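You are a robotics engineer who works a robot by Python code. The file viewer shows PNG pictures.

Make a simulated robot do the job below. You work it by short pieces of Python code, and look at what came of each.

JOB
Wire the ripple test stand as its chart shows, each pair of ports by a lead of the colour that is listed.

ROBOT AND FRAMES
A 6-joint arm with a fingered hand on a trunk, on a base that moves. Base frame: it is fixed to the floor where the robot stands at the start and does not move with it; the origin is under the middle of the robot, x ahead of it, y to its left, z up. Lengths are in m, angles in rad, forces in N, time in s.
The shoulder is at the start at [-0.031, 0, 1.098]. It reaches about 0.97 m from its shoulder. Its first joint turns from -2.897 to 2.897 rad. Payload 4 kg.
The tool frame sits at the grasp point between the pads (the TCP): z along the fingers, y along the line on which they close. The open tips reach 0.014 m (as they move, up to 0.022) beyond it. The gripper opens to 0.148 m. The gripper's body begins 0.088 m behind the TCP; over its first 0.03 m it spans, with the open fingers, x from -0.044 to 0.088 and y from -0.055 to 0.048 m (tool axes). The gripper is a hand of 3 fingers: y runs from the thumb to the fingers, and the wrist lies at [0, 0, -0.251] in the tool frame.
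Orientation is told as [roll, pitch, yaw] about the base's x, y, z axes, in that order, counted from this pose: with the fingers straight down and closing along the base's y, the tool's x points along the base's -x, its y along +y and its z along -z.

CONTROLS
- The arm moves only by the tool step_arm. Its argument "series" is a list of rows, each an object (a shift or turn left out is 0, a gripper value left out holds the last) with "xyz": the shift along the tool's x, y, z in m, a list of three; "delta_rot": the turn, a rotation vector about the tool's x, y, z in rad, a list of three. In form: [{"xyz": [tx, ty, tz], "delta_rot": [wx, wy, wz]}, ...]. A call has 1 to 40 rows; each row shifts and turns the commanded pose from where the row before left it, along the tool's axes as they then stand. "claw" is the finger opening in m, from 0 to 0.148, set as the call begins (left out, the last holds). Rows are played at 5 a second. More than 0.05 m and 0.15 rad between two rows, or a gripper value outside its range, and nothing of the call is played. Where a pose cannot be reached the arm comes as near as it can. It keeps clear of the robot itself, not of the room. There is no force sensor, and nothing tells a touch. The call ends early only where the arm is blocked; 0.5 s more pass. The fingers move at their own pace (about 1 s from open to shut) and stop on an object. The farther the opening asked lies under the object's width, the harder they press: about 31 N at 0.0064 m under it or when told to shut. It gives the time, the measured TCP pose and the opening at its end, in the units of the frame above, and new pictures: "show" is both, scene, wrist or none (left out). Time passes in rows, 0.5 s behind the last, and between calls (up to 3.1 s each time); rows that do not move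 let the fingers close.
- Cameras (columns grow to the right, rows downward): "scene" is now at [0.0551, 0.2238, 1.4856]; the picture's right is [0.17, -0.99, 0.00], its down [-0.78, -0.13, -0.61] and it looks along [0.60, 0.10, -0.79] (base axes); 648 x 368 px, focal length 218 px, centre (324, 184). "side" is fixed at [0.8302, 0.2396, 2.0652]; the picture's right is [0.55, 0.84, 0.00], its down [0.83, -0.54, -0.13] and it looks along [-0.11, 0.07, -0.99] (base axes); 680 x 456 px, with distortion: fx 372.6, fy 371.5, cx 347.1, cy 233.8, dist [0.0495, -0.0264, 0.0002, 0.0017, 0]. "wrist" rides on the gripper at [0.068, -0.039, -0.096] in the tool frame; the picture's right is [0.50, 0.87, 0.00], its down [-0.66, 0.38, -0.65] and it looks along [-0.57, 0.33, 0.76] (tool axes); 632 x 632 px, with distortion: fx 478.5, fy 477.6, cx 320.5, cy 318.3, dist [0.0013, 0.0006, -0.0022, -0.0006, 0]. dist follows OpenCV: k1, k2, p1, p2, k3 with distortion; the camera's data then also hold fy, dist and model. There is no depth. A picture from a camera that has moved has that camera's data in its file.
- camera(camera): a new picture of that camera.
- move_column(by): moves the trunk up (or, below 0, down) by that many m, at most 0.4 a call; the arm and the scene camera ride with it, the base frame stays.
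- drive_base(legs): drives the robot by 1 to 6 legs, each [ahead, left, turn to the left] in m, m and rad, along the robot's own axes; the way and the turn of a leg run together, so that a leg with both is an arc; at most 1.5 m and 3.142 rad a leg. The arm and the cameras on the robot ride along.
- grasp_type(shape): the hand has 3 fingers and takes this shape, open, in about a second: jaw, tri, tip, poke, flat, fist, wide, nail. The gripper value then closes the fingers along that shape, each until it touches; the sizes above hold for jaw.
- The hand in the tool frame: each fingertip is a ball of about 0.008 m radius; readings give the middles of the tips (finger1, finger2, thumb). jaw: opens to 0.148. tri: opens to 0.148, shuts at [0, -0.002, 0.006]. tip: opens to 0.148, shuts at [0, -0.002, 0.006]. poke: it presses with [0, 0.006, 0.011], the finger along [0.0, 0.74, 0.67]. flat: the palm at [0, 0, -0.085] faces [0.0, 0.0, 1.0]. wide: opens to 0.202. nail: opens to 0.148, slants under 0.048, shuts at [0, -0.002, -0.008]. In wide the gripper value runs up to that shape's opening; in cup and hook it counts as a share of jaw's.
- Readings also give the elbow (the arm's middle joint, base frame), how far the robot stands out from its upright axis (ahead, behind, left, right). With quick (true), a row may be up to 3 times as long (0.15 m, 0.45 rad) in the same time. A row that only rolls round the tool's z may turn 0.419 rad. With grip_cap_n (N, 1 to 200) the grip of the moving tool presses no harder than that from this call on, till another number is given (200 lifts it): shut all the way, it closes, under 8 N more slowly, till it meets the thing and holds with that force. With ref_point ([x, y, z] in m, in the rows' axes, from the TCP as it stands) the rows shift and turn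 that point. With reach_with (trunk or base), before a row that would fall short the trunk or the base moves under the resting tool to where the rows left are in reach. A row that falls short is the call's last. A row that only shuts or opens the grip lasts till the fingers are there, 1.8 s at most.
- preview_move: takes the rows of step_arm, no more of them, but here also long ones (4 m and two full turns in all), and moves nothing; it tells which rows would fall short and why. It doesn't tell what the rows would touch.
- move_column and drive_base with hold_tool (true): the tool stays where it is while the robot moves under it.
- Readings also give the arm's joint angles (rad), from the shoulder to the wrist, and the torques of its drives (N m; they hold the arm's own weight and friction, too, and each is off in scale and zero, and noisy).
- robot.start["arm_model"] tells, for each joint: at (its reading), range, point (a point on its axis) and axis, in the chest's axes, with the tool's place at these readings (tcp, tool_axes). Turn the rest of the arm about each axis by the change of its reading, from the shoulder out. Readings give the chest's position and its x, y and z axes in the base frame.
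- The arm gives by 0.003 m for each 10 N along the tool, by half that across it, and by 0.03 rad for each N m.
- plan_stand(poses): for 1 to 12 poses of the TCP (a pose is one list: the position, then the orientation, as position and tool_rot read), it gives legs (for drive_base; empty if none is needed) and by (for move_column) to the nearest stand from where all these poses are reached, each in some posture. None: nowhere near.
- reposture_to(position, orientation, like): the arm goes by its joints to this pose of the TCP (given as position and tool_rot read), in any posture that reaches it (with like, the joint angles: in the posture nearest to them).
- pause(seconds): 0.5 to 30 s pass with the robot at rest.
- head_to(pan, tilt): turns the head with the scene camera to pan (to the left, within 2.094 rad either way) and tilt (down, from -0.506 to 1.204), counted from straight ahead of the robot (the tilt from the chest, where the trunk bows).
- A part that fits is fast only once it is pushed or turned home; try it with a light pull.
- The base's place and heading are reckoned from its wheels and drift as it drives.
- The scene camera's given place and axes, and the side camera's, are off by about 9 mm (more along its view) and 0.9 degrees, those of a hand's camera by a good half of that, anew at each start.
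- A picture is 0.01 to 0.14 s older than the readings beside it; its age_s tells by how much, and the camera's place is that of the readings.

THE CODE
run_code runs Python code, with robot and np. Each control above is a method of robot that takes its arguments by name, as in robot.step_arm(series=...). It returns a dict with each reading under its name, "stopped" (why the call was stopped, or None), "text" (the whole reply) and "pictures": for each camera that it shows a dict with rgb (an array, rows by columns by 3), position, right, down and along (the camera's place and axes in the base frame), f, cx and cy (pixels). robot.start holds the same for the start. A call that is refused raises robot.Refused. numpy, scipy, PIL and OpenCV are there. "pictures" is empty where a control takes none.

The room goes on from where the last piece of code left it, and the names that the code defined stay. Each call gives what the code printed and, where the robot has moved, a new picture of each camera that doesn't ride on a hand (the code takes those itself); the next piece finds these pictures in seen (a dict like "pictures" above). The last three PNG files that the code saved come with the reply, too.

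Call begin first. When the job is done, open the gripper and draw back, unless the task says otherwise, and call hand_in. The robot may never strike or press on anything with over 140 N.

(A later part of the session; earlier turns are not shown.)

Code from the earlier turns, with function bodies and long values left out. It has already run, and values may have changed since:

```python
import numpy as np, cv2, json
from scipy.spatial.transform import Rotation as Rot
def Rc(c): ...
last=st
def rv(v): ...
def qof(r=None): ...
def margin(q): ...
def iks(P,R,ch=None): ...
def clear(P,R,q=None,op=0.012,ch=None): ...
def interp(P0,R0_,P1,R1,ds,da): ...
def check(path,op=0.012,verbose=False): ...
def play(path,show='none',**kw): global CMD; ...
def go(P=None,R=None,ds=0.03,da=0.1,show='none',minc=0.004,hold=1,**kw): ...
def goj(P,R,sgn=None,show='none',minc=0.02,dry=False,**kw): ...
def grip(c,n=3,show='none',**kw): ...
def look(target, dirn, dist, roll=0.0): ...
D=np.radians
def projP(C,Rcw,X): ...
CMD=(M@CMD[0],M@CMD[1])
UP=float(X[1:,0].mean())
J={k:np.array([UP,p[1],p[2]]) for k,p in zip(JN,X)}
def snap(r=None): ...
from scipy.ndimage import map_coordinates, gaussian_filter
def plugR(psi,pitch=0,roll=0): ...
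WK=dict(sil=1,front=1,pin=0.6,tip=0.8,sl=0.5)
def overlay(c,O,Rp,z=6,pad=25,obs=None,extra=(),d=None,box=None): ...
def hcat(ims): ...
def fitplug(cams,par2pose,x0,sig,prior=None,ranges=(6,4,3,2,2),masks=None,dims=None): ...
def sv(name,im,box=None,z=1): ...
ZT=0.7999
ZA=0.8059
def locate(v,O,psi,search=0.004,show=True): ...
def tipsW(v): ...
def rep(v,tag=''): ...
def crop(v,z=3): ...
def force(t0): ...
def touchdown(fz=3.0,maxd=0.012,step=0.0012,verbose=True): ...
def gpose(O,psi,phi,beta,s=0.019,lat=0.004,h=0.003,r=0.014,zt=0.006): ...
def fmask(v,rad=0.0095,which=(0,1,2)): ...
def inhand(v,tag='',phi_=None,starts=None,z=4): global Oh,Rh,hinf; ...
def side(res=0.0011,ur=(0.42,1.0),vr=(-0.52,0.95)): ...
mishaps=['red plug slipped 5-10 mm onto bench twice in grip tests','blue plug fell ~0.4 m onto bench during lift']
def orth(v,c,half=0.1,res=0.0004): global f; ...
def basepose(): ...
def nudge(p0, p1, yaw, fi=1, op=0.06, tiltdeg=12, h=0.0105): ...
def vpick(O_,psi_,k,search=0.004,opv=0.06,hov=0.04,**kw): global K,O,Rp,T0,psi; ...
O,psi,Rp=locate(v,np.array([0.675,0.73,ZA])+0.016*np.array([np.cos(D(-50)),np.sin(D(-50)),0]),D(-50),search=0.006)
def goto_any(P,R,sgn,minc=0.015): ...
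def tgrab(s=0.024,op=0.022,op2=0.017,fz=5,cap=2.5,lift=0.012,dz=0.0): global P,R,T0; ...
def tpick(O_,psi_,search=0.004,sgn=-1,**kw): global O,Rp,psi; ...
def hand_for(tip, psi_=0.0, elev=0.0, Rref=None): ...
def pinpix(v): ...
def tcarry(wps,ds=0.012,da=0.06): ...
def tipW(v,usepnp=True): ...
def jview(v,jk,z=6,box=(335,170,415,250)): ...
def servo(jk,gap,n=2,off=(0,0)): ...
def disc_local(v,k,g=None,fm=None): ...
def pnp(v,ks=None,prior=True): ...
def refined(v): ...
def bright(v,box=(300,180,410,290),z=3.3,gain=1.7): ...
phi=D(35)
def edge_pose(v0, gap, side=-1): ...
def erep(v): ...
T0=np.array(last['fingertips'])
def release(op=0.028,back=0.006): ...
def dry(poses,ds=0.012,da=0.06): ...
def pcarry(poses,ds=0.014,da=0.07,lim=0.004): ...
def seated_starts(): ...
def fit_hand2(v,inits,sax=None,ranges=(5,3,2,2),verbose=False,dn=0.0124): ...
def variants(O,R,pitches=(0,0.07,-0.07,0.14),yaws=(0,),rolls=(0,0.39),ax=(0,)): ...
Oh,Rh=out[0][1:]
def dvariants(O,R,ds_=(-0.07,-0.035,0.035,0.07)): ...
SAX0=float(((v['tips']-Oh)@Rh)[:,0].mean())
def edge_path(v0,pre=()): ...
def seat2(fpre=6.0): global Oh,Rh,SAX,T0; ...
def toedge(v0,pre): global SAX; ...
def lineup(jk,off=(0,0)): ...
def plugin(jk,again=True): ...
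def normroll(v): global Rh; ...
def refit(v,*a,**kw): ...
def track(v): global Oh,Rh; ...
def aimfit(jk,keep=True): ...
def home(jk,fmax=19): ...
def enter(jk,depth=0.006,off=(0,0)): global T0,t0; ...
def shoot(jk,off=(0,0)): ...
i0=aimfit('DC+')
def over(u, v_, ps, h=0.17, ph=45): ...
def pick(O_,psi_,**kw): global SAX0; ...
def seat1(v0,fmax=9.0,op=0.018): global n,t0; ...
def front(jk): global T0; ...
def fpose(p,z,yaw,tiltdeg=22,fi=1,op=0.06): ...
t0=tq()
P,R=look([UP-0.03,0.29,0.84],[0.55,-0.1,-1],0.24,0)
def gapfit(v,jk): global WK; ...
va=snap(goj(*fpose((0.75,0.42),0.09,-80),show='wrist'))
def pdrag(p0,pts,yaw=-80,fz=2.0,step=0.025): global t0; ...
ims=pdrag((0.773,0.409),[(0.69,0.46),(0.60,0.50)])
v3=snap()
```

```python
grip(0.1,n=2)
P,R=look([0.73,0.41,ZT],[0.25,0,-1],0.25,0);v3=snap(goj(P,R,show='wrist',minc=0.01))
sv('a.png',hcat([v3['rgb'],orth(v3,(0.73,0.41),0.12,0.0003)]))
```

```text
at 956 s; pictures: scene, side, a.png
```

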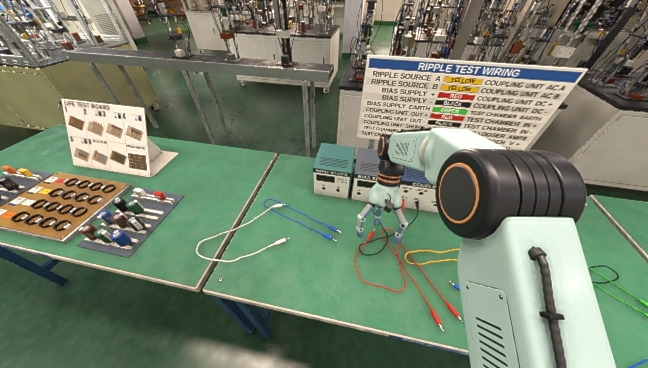

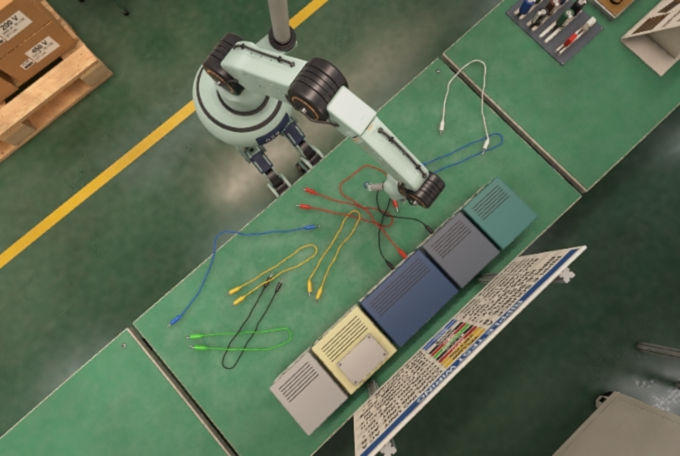

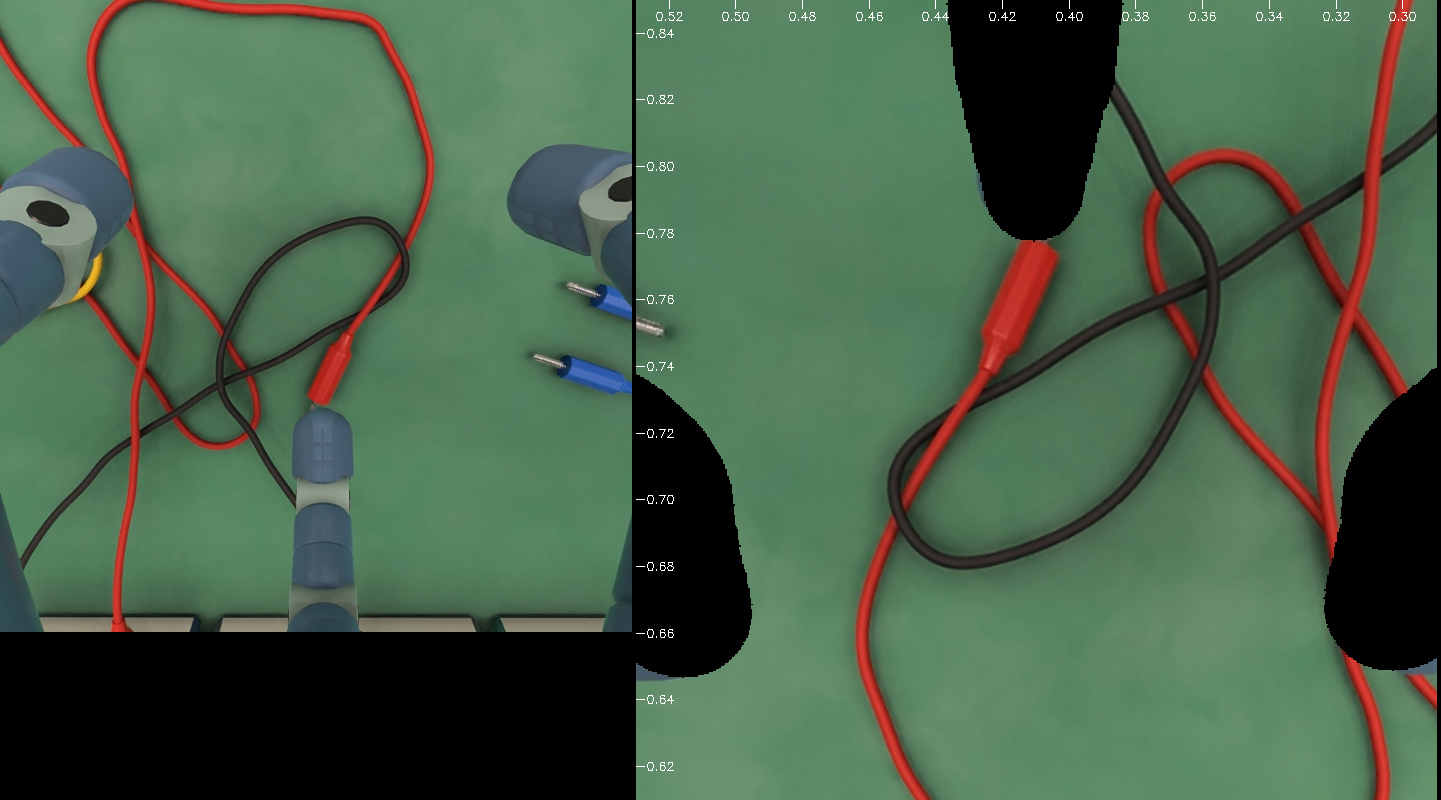

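```python
O_,psi_,Rp_=locate(v3,np.array([0.776,0.410,ZA]),D(-22))
def pdrag(p0,pts,yaw=-80,fz=2.0,step=0.025,h=0.0):
    global t0
    go(*fpose(p0,0.05+h,yaw),minc=0.003)
    v=snap(go(*fpose(p0,0.021+h,yaw),ds=0.012,minc=-0.003,hold=2,show='wrist'))
    dp=np.array([*p0,ZT+0.021+h])-tipsW(v)[1]
    P,R=fpose(p0,0.0155+h,yaw);go(P+dp,R,ds=0.003,minc=-0.01);touchdown(fz,maxd=0.008,step=0.001,verbose=False);v=snap();print(tipsW(v)[1]);ims=[v['rgb']]
    cur=np.array(p0,float)
    for p in pts:
        k_=int(np.ceil(np.linalg.norm(p-cur)/step));d_=(np.array(p)-cur)/k_
        for i in range(k_):
            v=snap(go(CMD[0]+[*d_,0],ds=0.009,minc=-0.012,hold=0,show='wrist'));cur=cur+d_;e=np.array([*cur,0])-tipsW(v)[1];lag=np.linalg.norm(e[:2])
            print(tipsW(v)[1],'lag',round(lag*1e3,1))
            if lag>0.007: print('pull - stop');go(CMD[0]-np.array([*d_,0])*0.5,ds=0.009,minc=-0.012);return ims+[v['rgb']]
        ims.append(v['rgb'])
    return ims
grip(0.06,n=2);p0=(O_-0.016*Rp_[:,0])[:2]
goj(*fpose(p0,0.1,-80))
ims=pdrag(p0,[(0.785,0.44),(0.805,0.475)],h=0.008)
v=snap(go(CMD[0]+[0,0,0.06],ds=0.012,minc=-0.012,show='wrist'))
grip(0.1,n=2);P,R=look([0.78,0.46,ZT],[0.25,0,-1],0.25,0);v3=snap(goj(P,R,show='wrist',minc=0.01))
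sv('a.png',hcat(ims));sv('b.png',hcat([v3['rgb'],orth(v3,(0.77,0.45),0.12,0.0003)]))
```

```text
plug [0.7752 0.4089 0.8058] psi -23.6 roll 4.0 n 46 cost 3
[0.7599 0.4158 0.8207]
[0.7728 0.429  0.8178] lag 1.3
[0.7846 0.4415 0.8192] lag 1.6
[0.7956 0.4591 0.8197] lag 1.7
[0.8066 0.4768 0.8194] lag 2.4
at 973 s; pictures: scene, side, a.png, b.png
```

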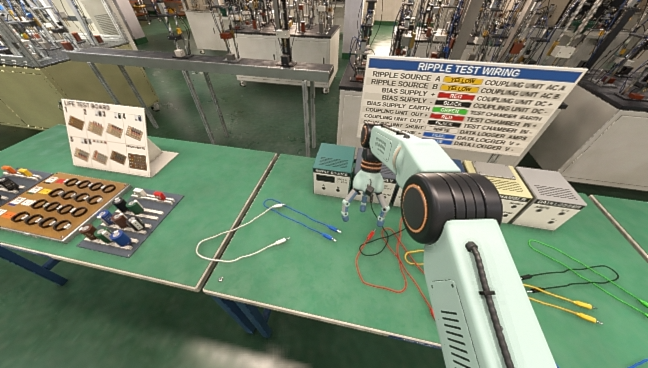

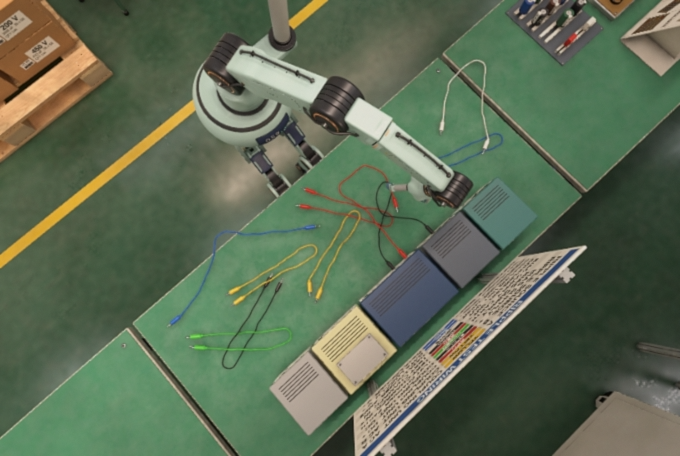

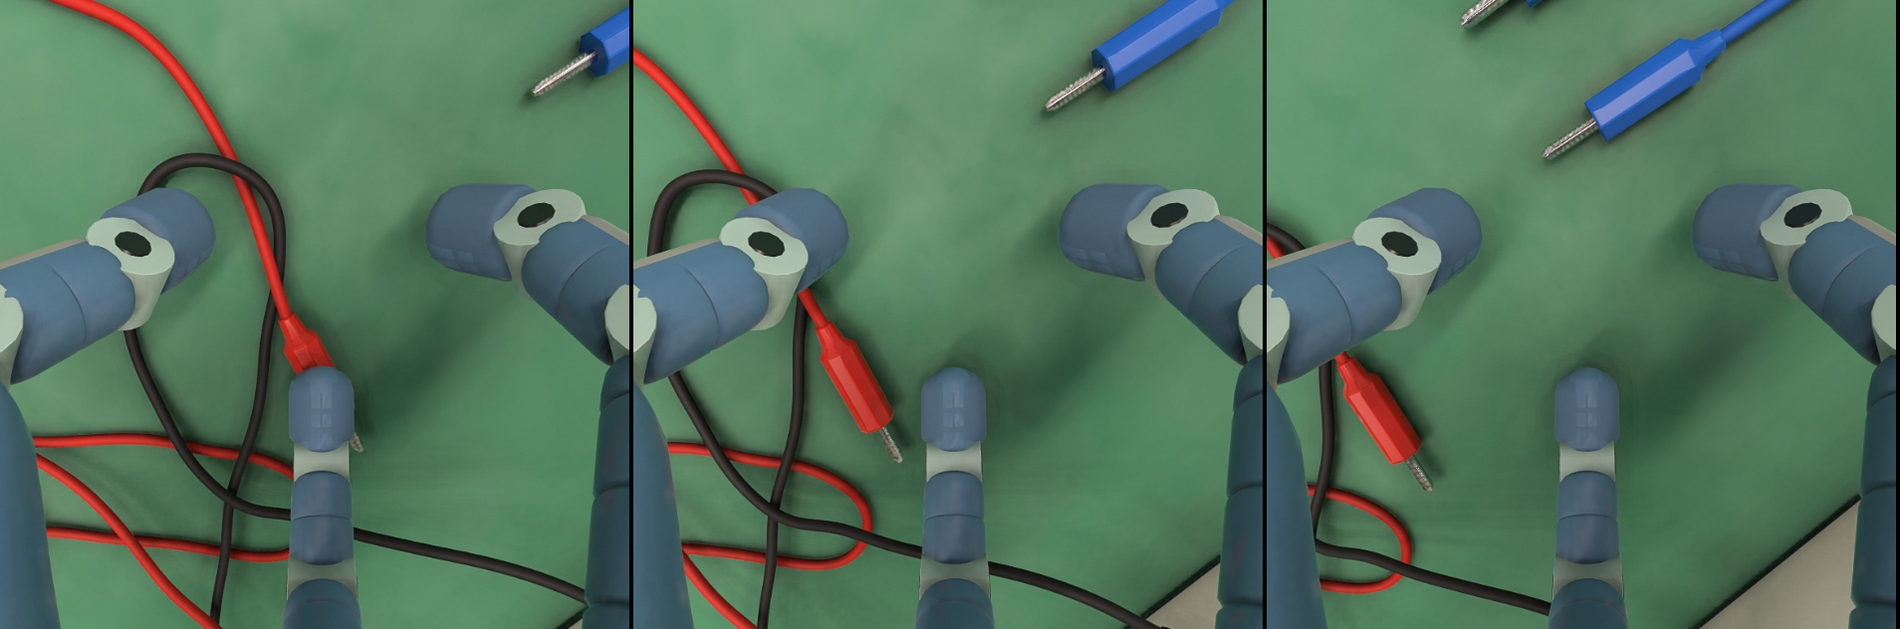

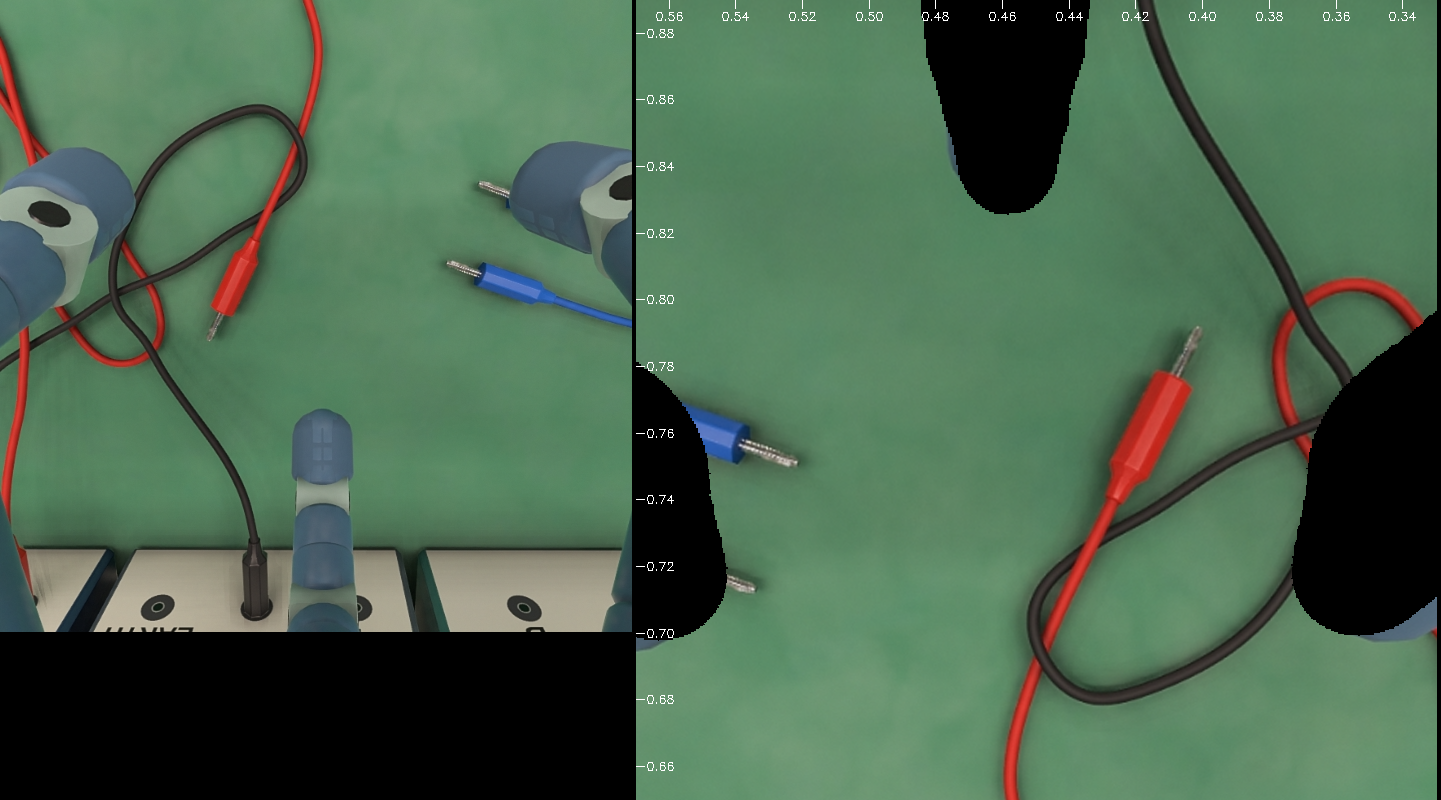

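```python
def sweep(p0,pts,yaw=-80,h=0.0092):
    go(*fpose(p0,0.05,yaw),minc=0.003)
    v=snap(go(*fpose(p0,0.018,yaw),ds=0.012,minc=-0.003,hold=2,show='wrist'))
    dp=np.array([*p0,ZT+0.018])-tipsW(v)[1]
    P,R=fpose(p0,h,yaw);v=snap(go(P+dp,R,ds=0.003,minc=-0.01,show='wrist'));print(tipsW(v)[1])
    for p in pts:
        P,R=fpose(p,h,yaw);v=snap(go(P+dp,R,ds=0.007,minc=-0.01,show='wrist'));print(tipsW(v)[1])
    go(CMD[0]+[0,0,0.06],ds=0.012,minc=-0.012);return v
grip(0.06,n=2);goj(*fpose((0.766,0.392),0.09,-80))
v=sweep((0.766,0.392),[(0.722,0.392)])
grip(0.1,n=2);P,R=look([0.74,0.43,ZT],[0.25,0,-1],0.25,0);v3=snap(goj(P,R,show='wrist',minc=0.01))
sv('b.png',hcat([v['rgb'],orth(v3,(0.75,0.42),0.12,0.0003)]))
```

```text
[0.7659 0.3934 0.8087]
[0.725  0.3917 0.8085]
at 986 s; pictures: scene, side, b.png
```

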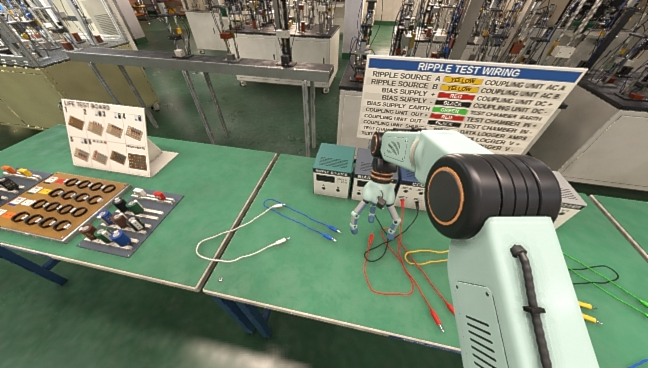

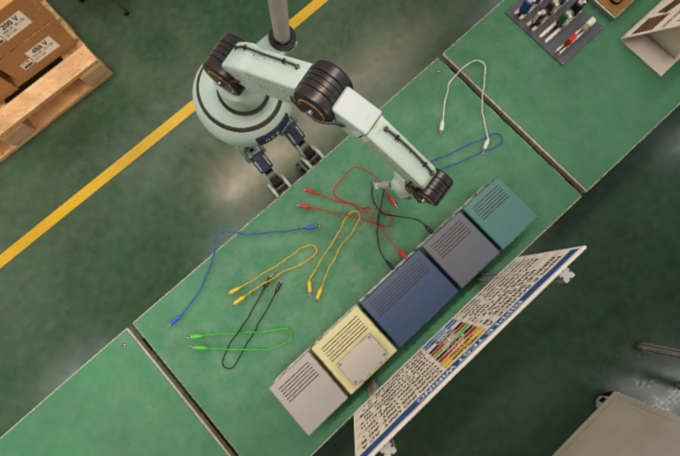

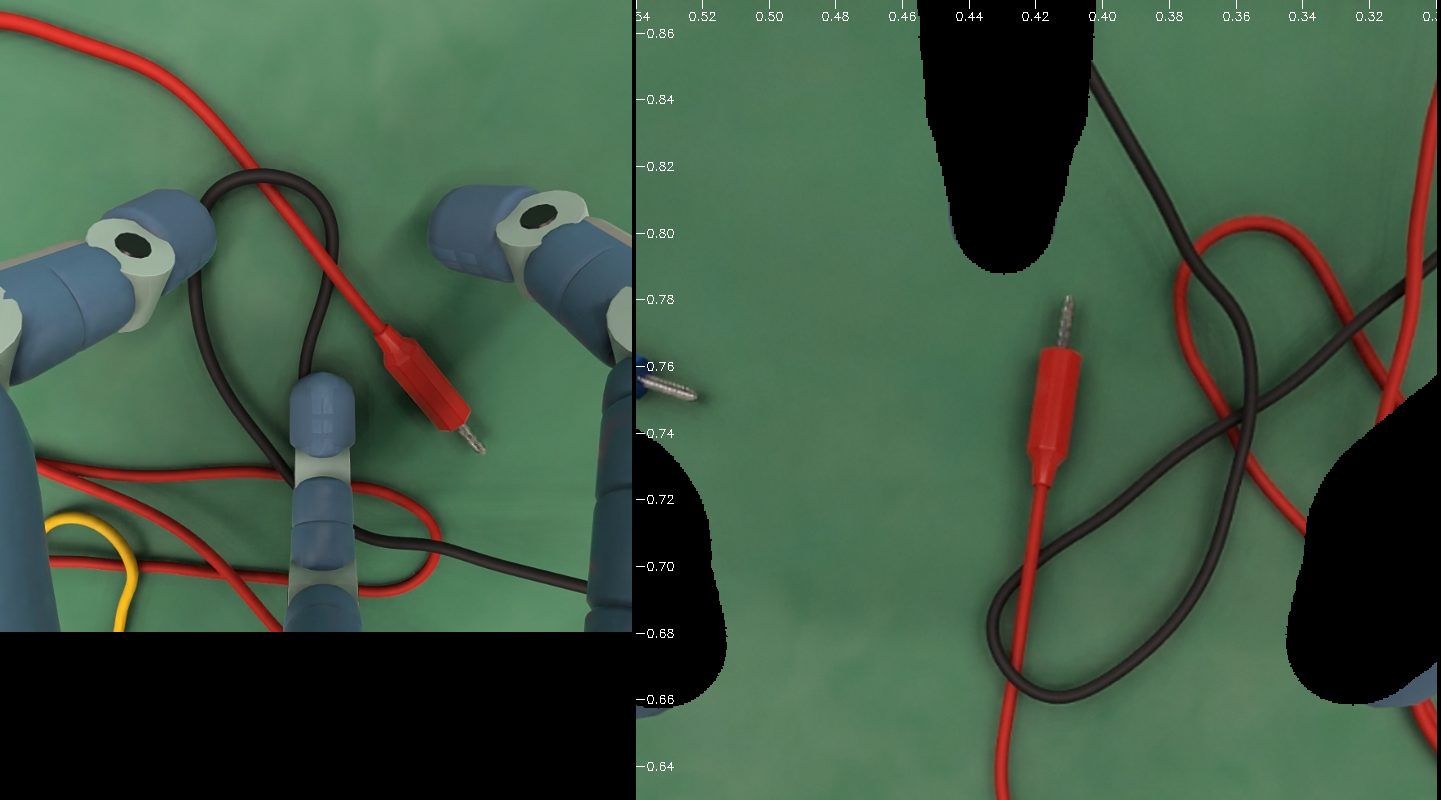

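```python
def tgrab(s=0.024,op=0.022,op2=0.017,fz=5,cap=2.5,lift=0.012,dz=0.0,cl=0.0):
    global P,R,T0
    P,R=gpose(O,psi,phi,0,s-0.5*0.0145*np.sin(phi),0,r=0.0145);P=P+[0,0,dz]
    grip(op,n=2,grip_cap_n=200)
    go(P+[0,0,0.016],R,ds=0.015,minc=-0.003,hold=2)
    v=snap();dp=P+[0,0,0.016]-v['tool'][0];dr=Rot.from_matrix(R@v['tool'][1].T).as_rotvec()
    v=snap(go(P+dp+[0,0,0.004],rv(0.5*dr)@R,ds=0.004,minc=-0.01,hold=1,show='wrist'))
    e=P-v['tool'][0];e[2]=0
    play([(CMD[0]+0.7*e,CMD[1])]*2,claw=op2)
    touchdown(fz,maxd=0.011,verbose=False);v=snap();rep(v,'down')
    v=snap(grip(cl,n=9,show='wrist',grip_cap_n=cap));rep(v,'shut');print('r',(np.hypot(*v['tips'][:,:2].T)*1e3).round(1))
    if lift: v=snap(go(CMD[0]+[0,0,lift],ds=0.004,show='wrist',minc=-0.03))
    T0=np.array(last['fingertips'])
    return v
O_,psi_,Rp_=locate(v3,np.array([0.763,0.412,ZA]),D(-7))
go(CMD[0]+[-0.04,0,0.04])
v,ims=pick(O_,psi_,cl=0.004,cap=4,lift=0);sv('a.png',hcat(ims))
```

```text
plug [0.7637 0.4125 0.8058] psi -8.4 roll -4.0 n 57 cost 5
plug [0.7643 0.412  0.8063] psi -8.3 roll 2.0 n 54 cost 12
down op 0.0139 err [ 0.2  1.5 -0.6] tq [-1.01, -13.86, 0.78, -0.11, 0.18, 0.5, -0.12] [[-13.0, 1.1, 20.3], [-22.9, -11.0, 5.3], [-24.7, 13.1, 2.8]]
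shut op 0.0111 err [-0.4  1.4 -1.2] tq [-0.18, -15.54, 1.18, -0.75, 0.18, 0.16, -0.1] [[-16.9, 1.8, 15.3], [-23.0, -10.8, 5.5], [-25.1, 12.3, 3.0]]
r [ 8.5 12.5 12.6]
held op 0.0111 tip [17.1  2.9 40.6] x [-1.4  3.5 -0.4  3.1 -0.3  9.9] world psi,elev [1.8 0.2] n 29 c 11.2 tips [[-16.6, 1.2, 14.5], [-24.8, -10.7, 5.4], [-22.9, 12.2, 1.6]]
SAX0 -21.4
at 1001 s; pictures: scene, side, a.png
```

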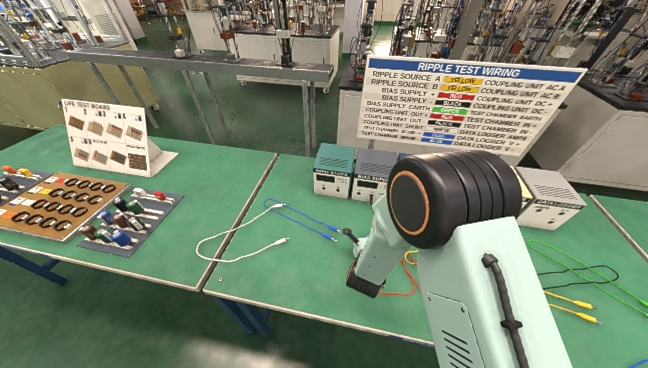

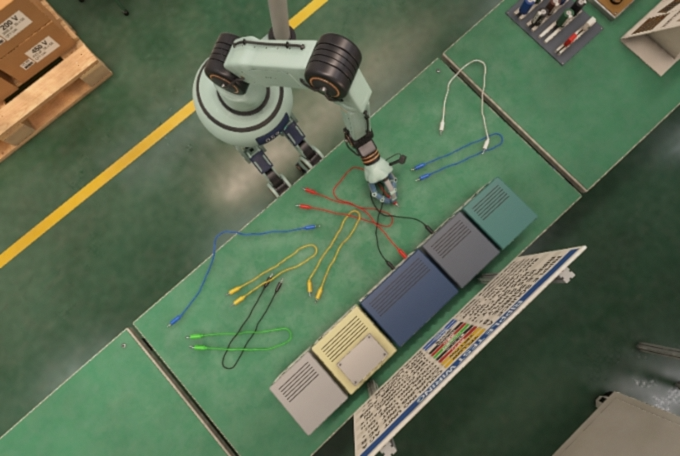

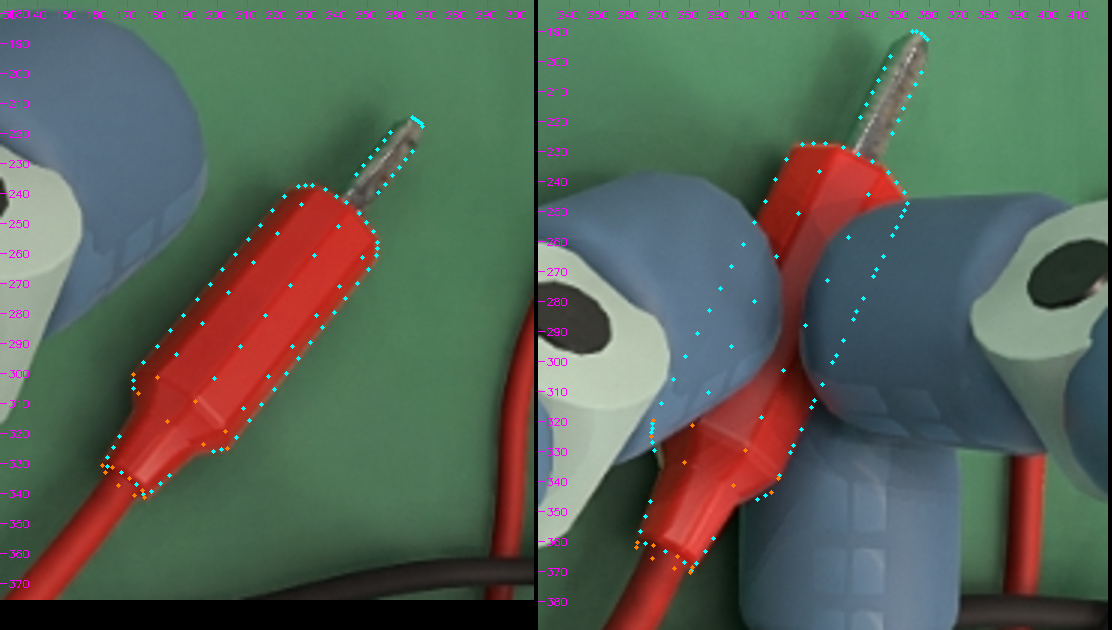

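```python
SAX=SAX0
v=snap(go(CMD[0]+[0,0,0.01],ds=0.004,show='wrist',minc=-0.03));ims=[]
def rf(v,tag):
    global Oh,Rh
    im=inhand(v,tag,z=2.2);normroll(v);print('   r',(np.hypot(*v['tips'][:,:2].T)*1e3).round(1));return im
ims.append(rf(v,'lift'))
v=snap(grip(0.004,n=15,show='wrist'));ims.append(rf(v,'3s'))
v=snap(grip(0.004,n=5,show='wrist',grip_cap_n=7));ims.append(rf(v,'7N'))
v=snap(grip(0.004,n=15,show='wrist'));ims.append(rf(v,'7N 3s'))
sv('a.png',hcat(ims))
```

```text
lift op 0.0108 tip [15.6  4.8 40.8] x [-1.5  1.7 -1.1 11.5 -2.1  5.8] world psi,elev [-2.4  1.9] n 30 c 13.8 tips [[-15.7, 3.5, 15.7], [-23.6, -8.7, 7.8], [-23.2, 12.1, 1.6]]
   r [ 8.5 11.3 12.6]
3s op 0.0108 tip [15.6  4.9 40.8] x [-1.5  1.7 -1.1 12.  -2.   5.7] world psi,elev [-2.5  1.8] n 30 c 13.2 tips [[-15.7, 3.6, 15.7], [-23.6, -8.7, 7.9], [-23.2, 12.1, 1.5]]
   r [ 8.5 11.3 12.6]
7N op 0.0098 tip [15.6  5.1 41.5] x [-1.   1.4 -2.  10.9 -2.3  6.6] world psi,elev [-1.6  2.1] n 30 c 11.3 tips [[-21.0, 3.9, 14.5], [-23.8, -8.2, 9.1], [-23.7, 13.0, 2.1]]
   r [ 4.4 11.4 12.6]
7N 3s op 0.0098 tip [15.6  5.1 41.5] x [-1.   1.4 -2.  10.9 -2.3  6.6] world psi,elev [-1.6  2. ] n 30 c 10.7 tips [[-21.0, 3.9, 14.5], [-23.8, -8.2, 9.1], [-23.7, 13.0, 2.1]]
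   r [ 4.4 11.4 12.6]
at 1010 s; pictures: scene, side, a.png
```

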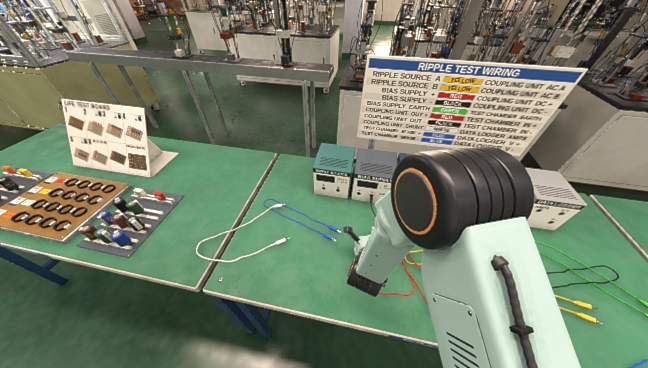

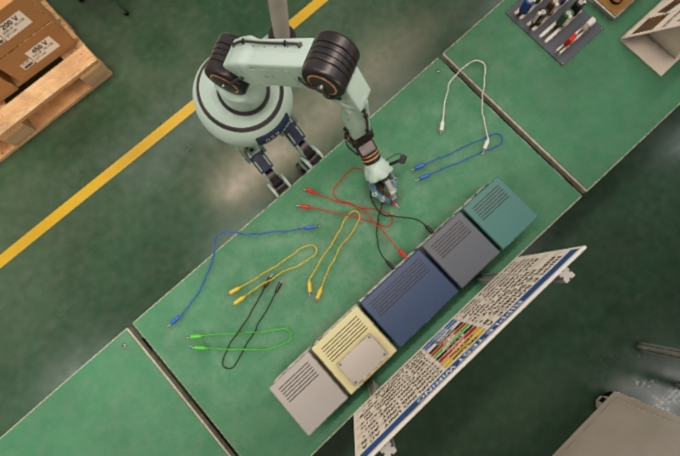

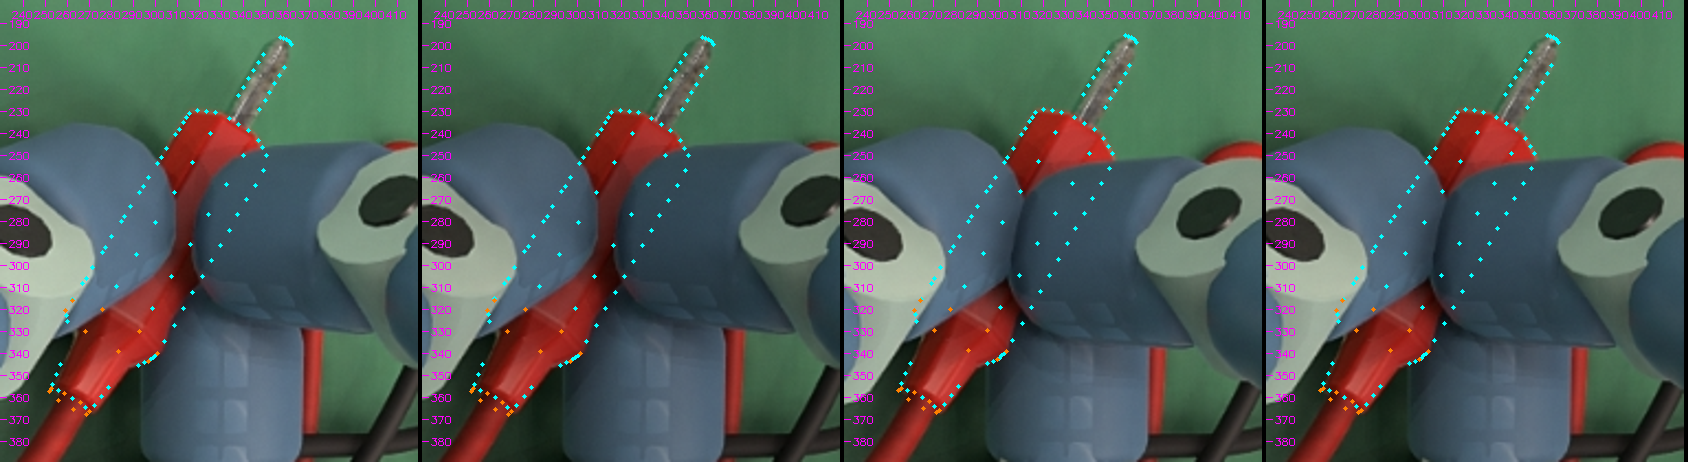

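```python
def edge_path(v0,pre=()):
    Pe,Re,n_=edge_pose(v0,0.025)
    return [hand_for(t_,D(h_),0) for t_,h_ in pre]+[hand_for([0.79,v0-0.02,0.96],D(-90),0),(Pe+[-0.05,0,0.0],Re),(Pe,Re)]
def allcheck(ps):
    return check(sum([interp(*a,*b,0.012,0.06) for a,b in zip([CMD]+ps,ps)],[]))
def toedge(v0,pre):
    global SAX,T0
    ps=edge_path(v0,pre);c=allcheck(ps);print(c)
    assert c['ok'] and c['margin']>0.04 and c['box']>0.005
    v=pcarry(ps,lim=0.003);SAX=SAX0;im=inhand(v,'edge',z=3);normroll(v);return v,im
SAX0=-0.0222;T0=np.array(last['fingertips'])
v,i0=toedge(0.28,[([0.79,0.41,0.89],-5),([0.80,0.35,0.94],-45)])
sv('a.png',hcat([v['rgb'],i0]))
```

```text
{'ok': True, 'margin': 0.361, 'dq': 0.102, 'q': array([-0.36,  0.85,  1.18,  1.93, -1.26,  0.94]), 'sing': 0.75, 'table': 0.0192, 'box': 0.027, 'chart': 0.1853}
[0.747 0.415 0.902] slip 0.0 op 0.0097
[0.771 0.381 0.952] slip 1.2 op 0.0099
[0.792 0.303 0.972] slip 1.2 op 0.0098
[0.842 0.305 0.982] slip 3.6 op 0.0075
Traceback (most recent call last):
  File "code132", line 12, in <module>
    v,i0=toedge(0.28,[([0.79,0.41,0.89],-5),([0.80,0.35,0.94],-45)])
         ~~~~~~^^^^^^^^^^^^^^^^^^^^^^^^^^^^^^^^^^^^^^^^^^^^^^^^^^^^^
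  File "code132", line 10, in toedge
    v=pcarry(ps,lim=0.003);SAX=SAX0;im=inhand(v,'edge',z=3);normroll(v);return v,im
  File "code98", line 9, in pcarry
    if slip()>lim: raise RuntimeError('slip')
                   ^^^^^^^^^^^^^^^^^^^^^^^^^^
RuntimeError: slip
at 1020 s; pictures: scene, side
```

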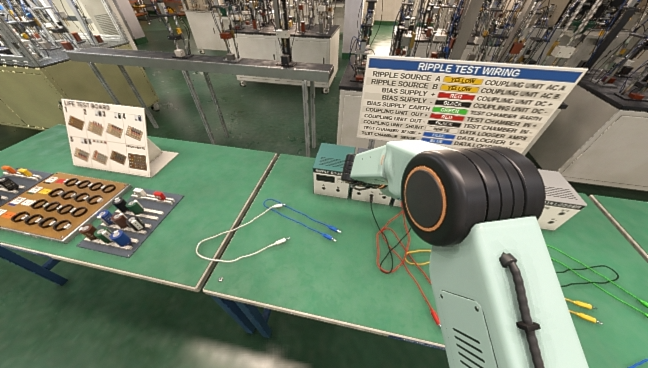

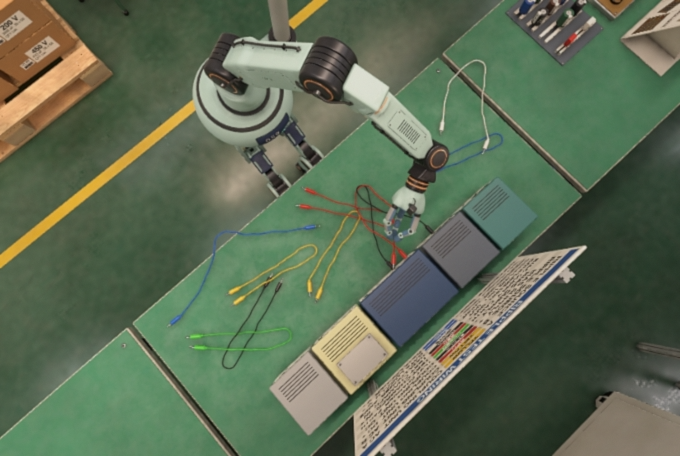

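```python
v=snap();print(v['tips'],last['opening']);sv('a.png',hcat([v['rgb'],crop(v,2.5)]));sv('c.png',side())
```

```text
[[ 0.0067  0.0043  0.0038]
 [-0.0084  0.0047  0.0046]
 [ 0.0003 -0.0103  0.0055]] 0.0075
at 1020 s; pictures: a.png, c.png
```

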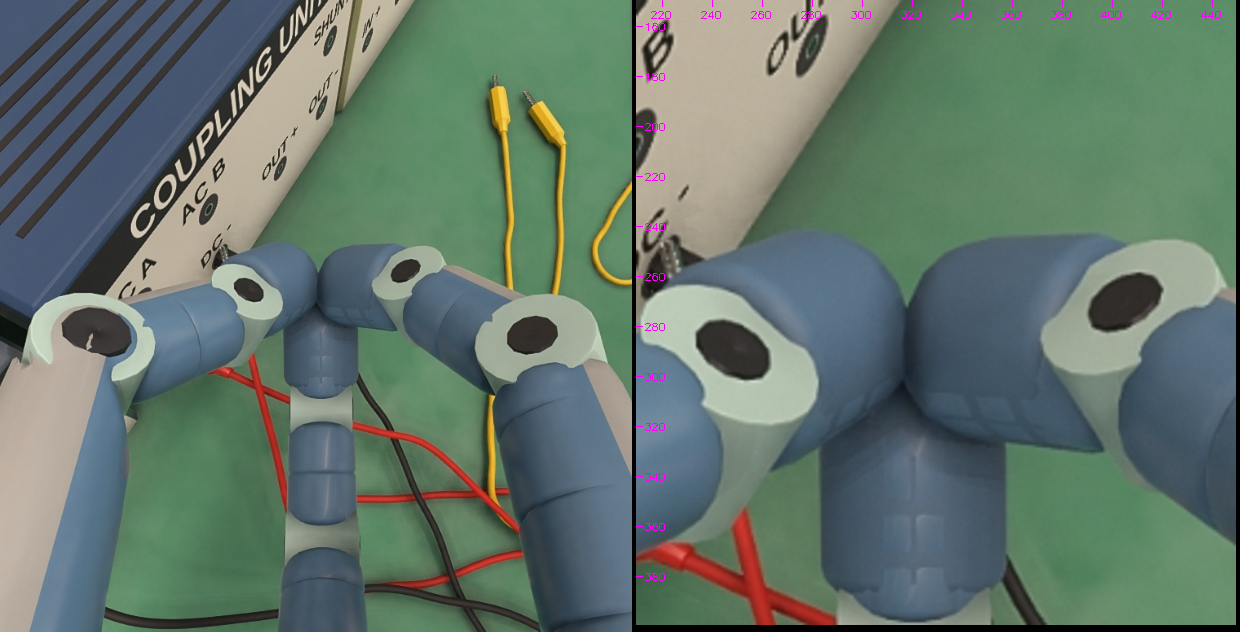

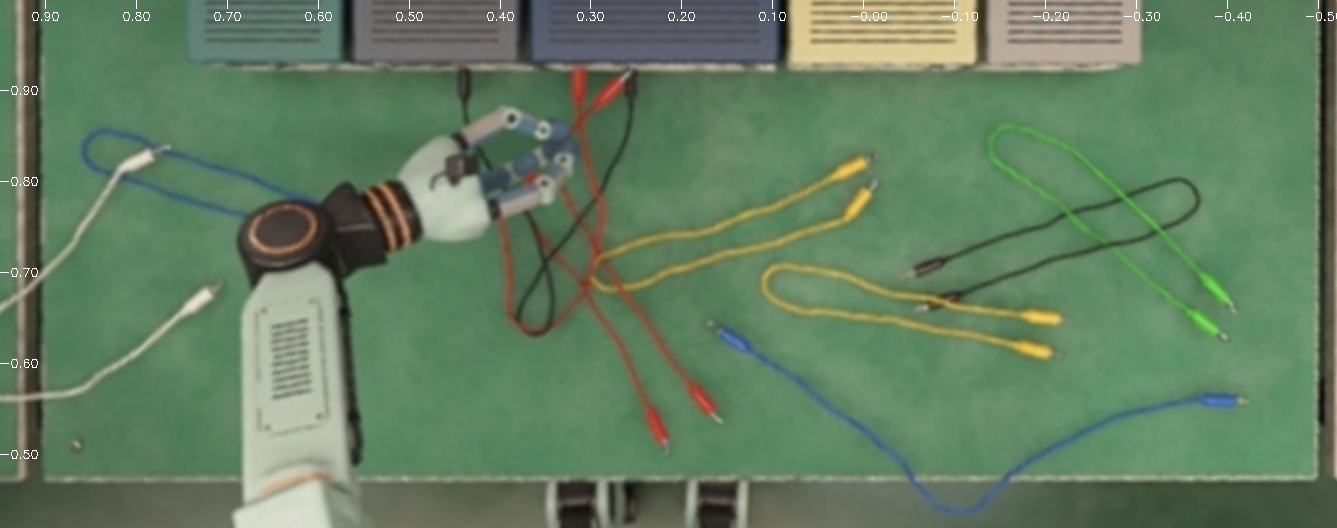

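```python
mishaps.append('same red plug slipped again during the 45 deg roll, fell ~12 cm onto the DC plugs')
grip(0.1,n=3,grip_cap_n=200);go(CMD[0]+[-0.08,0.05,0.05])
P,R=look([0.78,0.35,ZT],[0.35,0,-1],0.30,0);goto_any(P,R,1);v3=snap()
sv('a.png',v3,z=1.5);sv('b.png',orth(v3,(0.77,0.35),0.16,0.0004))
```

```text
Traceback (most recent call last):
  File "code134", line 3, in <module>
    P,R=look([0.78,0.35,ZT],[0.35,0,-1],0.30,0);goto_any(P,R,1);v3=snap()
                                                ~~~~~~~~^^^^^^^
  File "code72", line 7, in goto_any
    return repost(P,R,sgn,minc=minc)
  File "code16", line 10, in repost
    assert min(cl.values())>minc,cl
           ^^^^^^^^^^^^^^^^^^^^^
AssertionError: {'table': 0.1289, 'box': 0.0124, 'chart': 0.1186}
at 1022 s; pictures: scene, side
```

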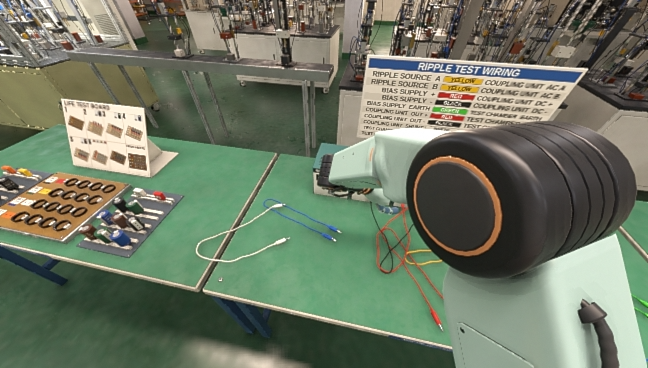

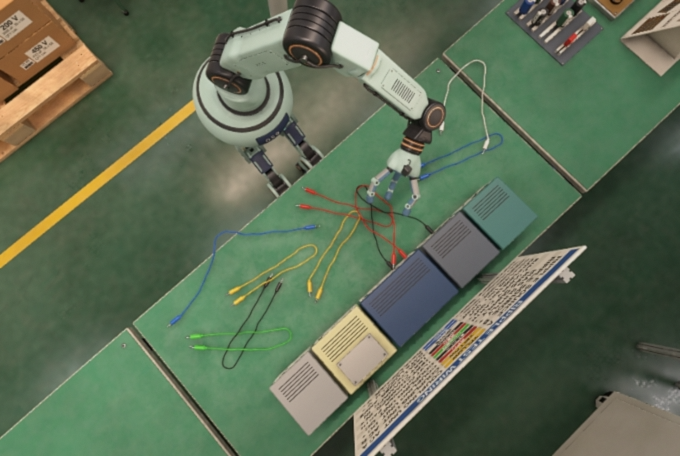

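```python
def down(u,v_,dist=0.30,lean=0.35):
    P,R=look([u,v_,ZT],[lean,0,-1],dist,0)
    if qof()[4]<0:
        vb=basepose()[1];P1,R1=look([0.68,np.clip(v_,vb-0.15,vb+0.15),ZT],[0.35,0,-1],0.34,0);goto_any(P1,R1,1)
    return snap(goj(P,R,show='wrist',minc=0.012))
v3=down(0.78,0.35)
sv('a.png',v3,z=1.5);sv('b.png',orth(v3,(0.77,0.35),0.16,0.0004))
```

```text
at 1030 s; pictures: scene, side, a.png, b.png
```

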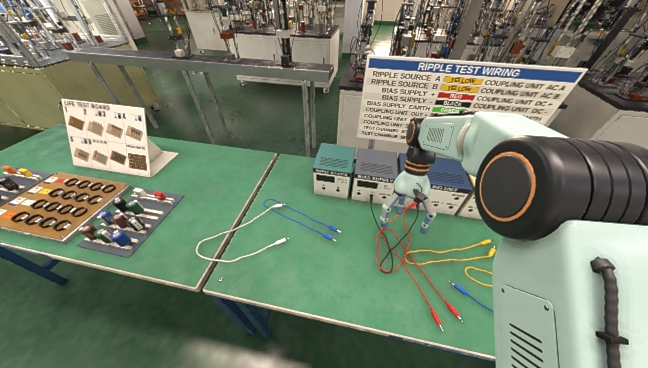

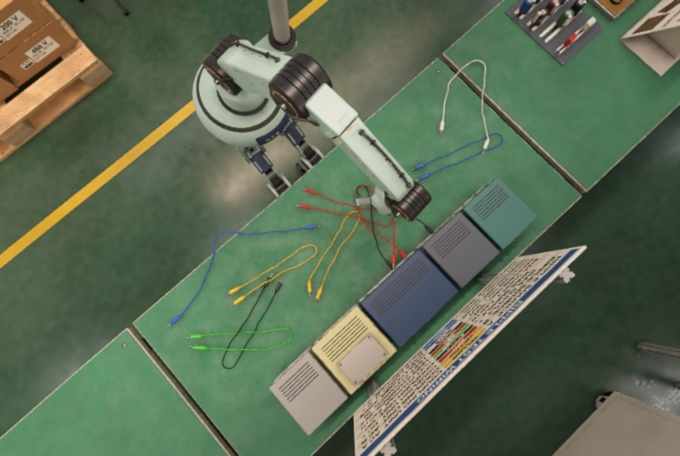

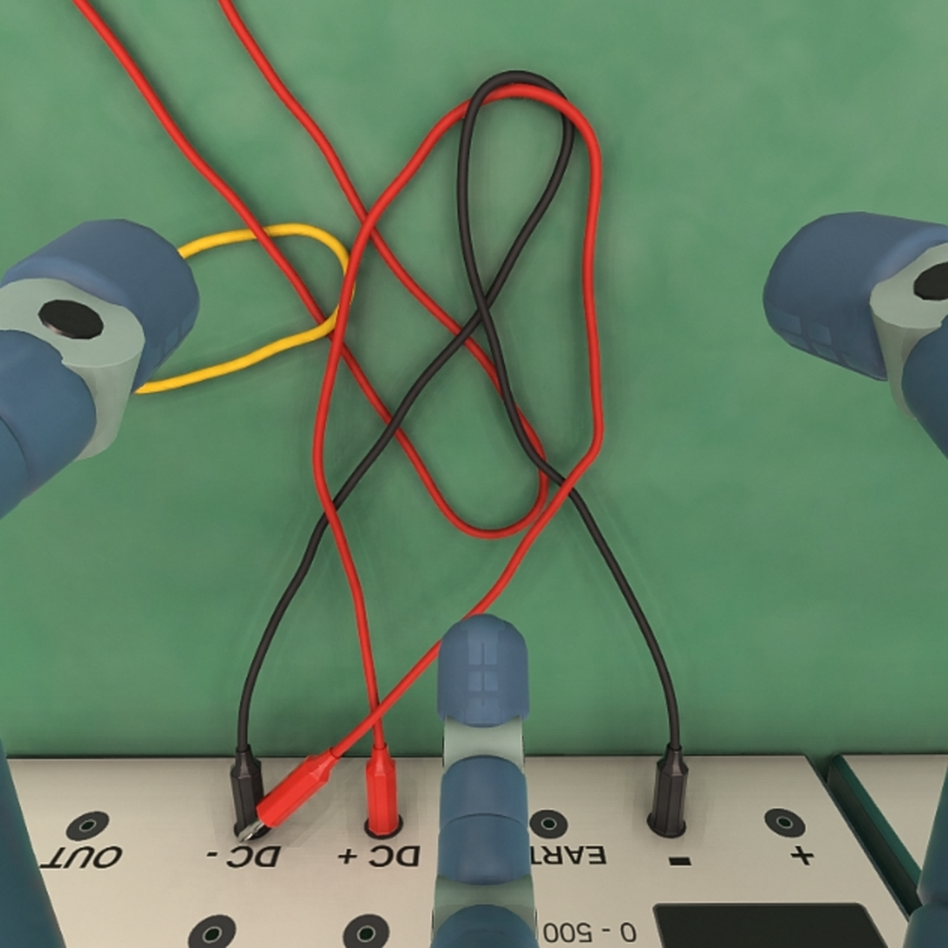

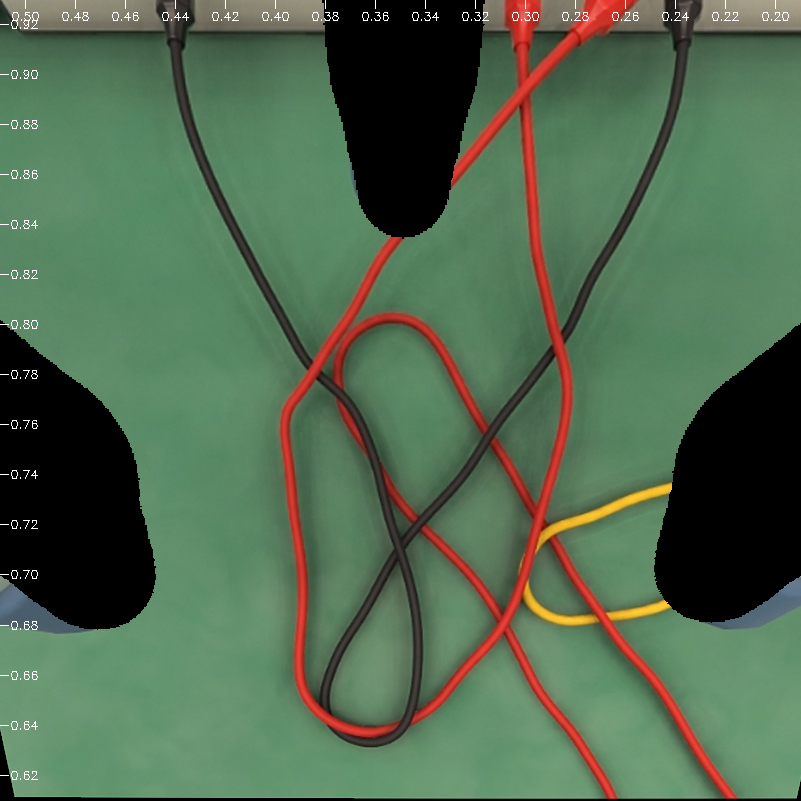

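```python
v4=snap(go(CMD[0]+[-0.06,-0.08,0.0],show='wrist',hold=2))
def redmask(v):
    im=v['rgb'].astype(float);return gaussian_filter((im[...,0]-im[...,1])/(im.sum(-1)+30),0.8)
def cord3(vs,u,vr,zr=(0.80,0.87),mask=redmask):
    V,Z=np.meshgrid(np.arange(*vr,0.0005),np.arange(*zr,0.0005));X=np.c_[np.full(V.size,u),V.ravel(),Z.ravel()];s=None
    for v in vs:
        uv=projP(v['position'],Rc(v),X);m=map_coordinates(mask(v),[uv[:,1],uv[:,0]],order=1);s=m if s is None else np.minimum(s,m)
    s=gaussian_filter(s.reshape(V.shape),1.5);k=np.unravel_index(s.argmax(),s.shape);return np.array([u,V[k],Z[k]]),round(float(s.max()),2)
for u_,vr in [(0.79,(0.365,0.40)),(0.81,(0.345,0.38)),(0.82,(0.335,0.375)),(0.83,(0.33,0.37)),(0.84,(0.32,0.36)),(0.85,(0.315,0.35)),(0.86,(0.312,0.34))]: print(cord3([v3,v4],u_,vr))
sv('a.png',v4,z=1.5)
```

```text
(array([0.79  , 0.373 , 0.8225]), 0.42)
(array([0.81  , 0.3605, 0.8265]), 0.41)
(array([0.82  , 0.3525, 0.83  ]), 0.42)
(array([0.83 , 0.349, 0.824]), 0.2)
(array([0.84  , 0.33  , 0.8375]), 0.41)
(array([0.85 , 0.321, 0.84 ]), 0.41)
(array([0.86 , 0.312, 0.842]), 0.42)
at 1031 s; pictures: scene, side, a.png
```

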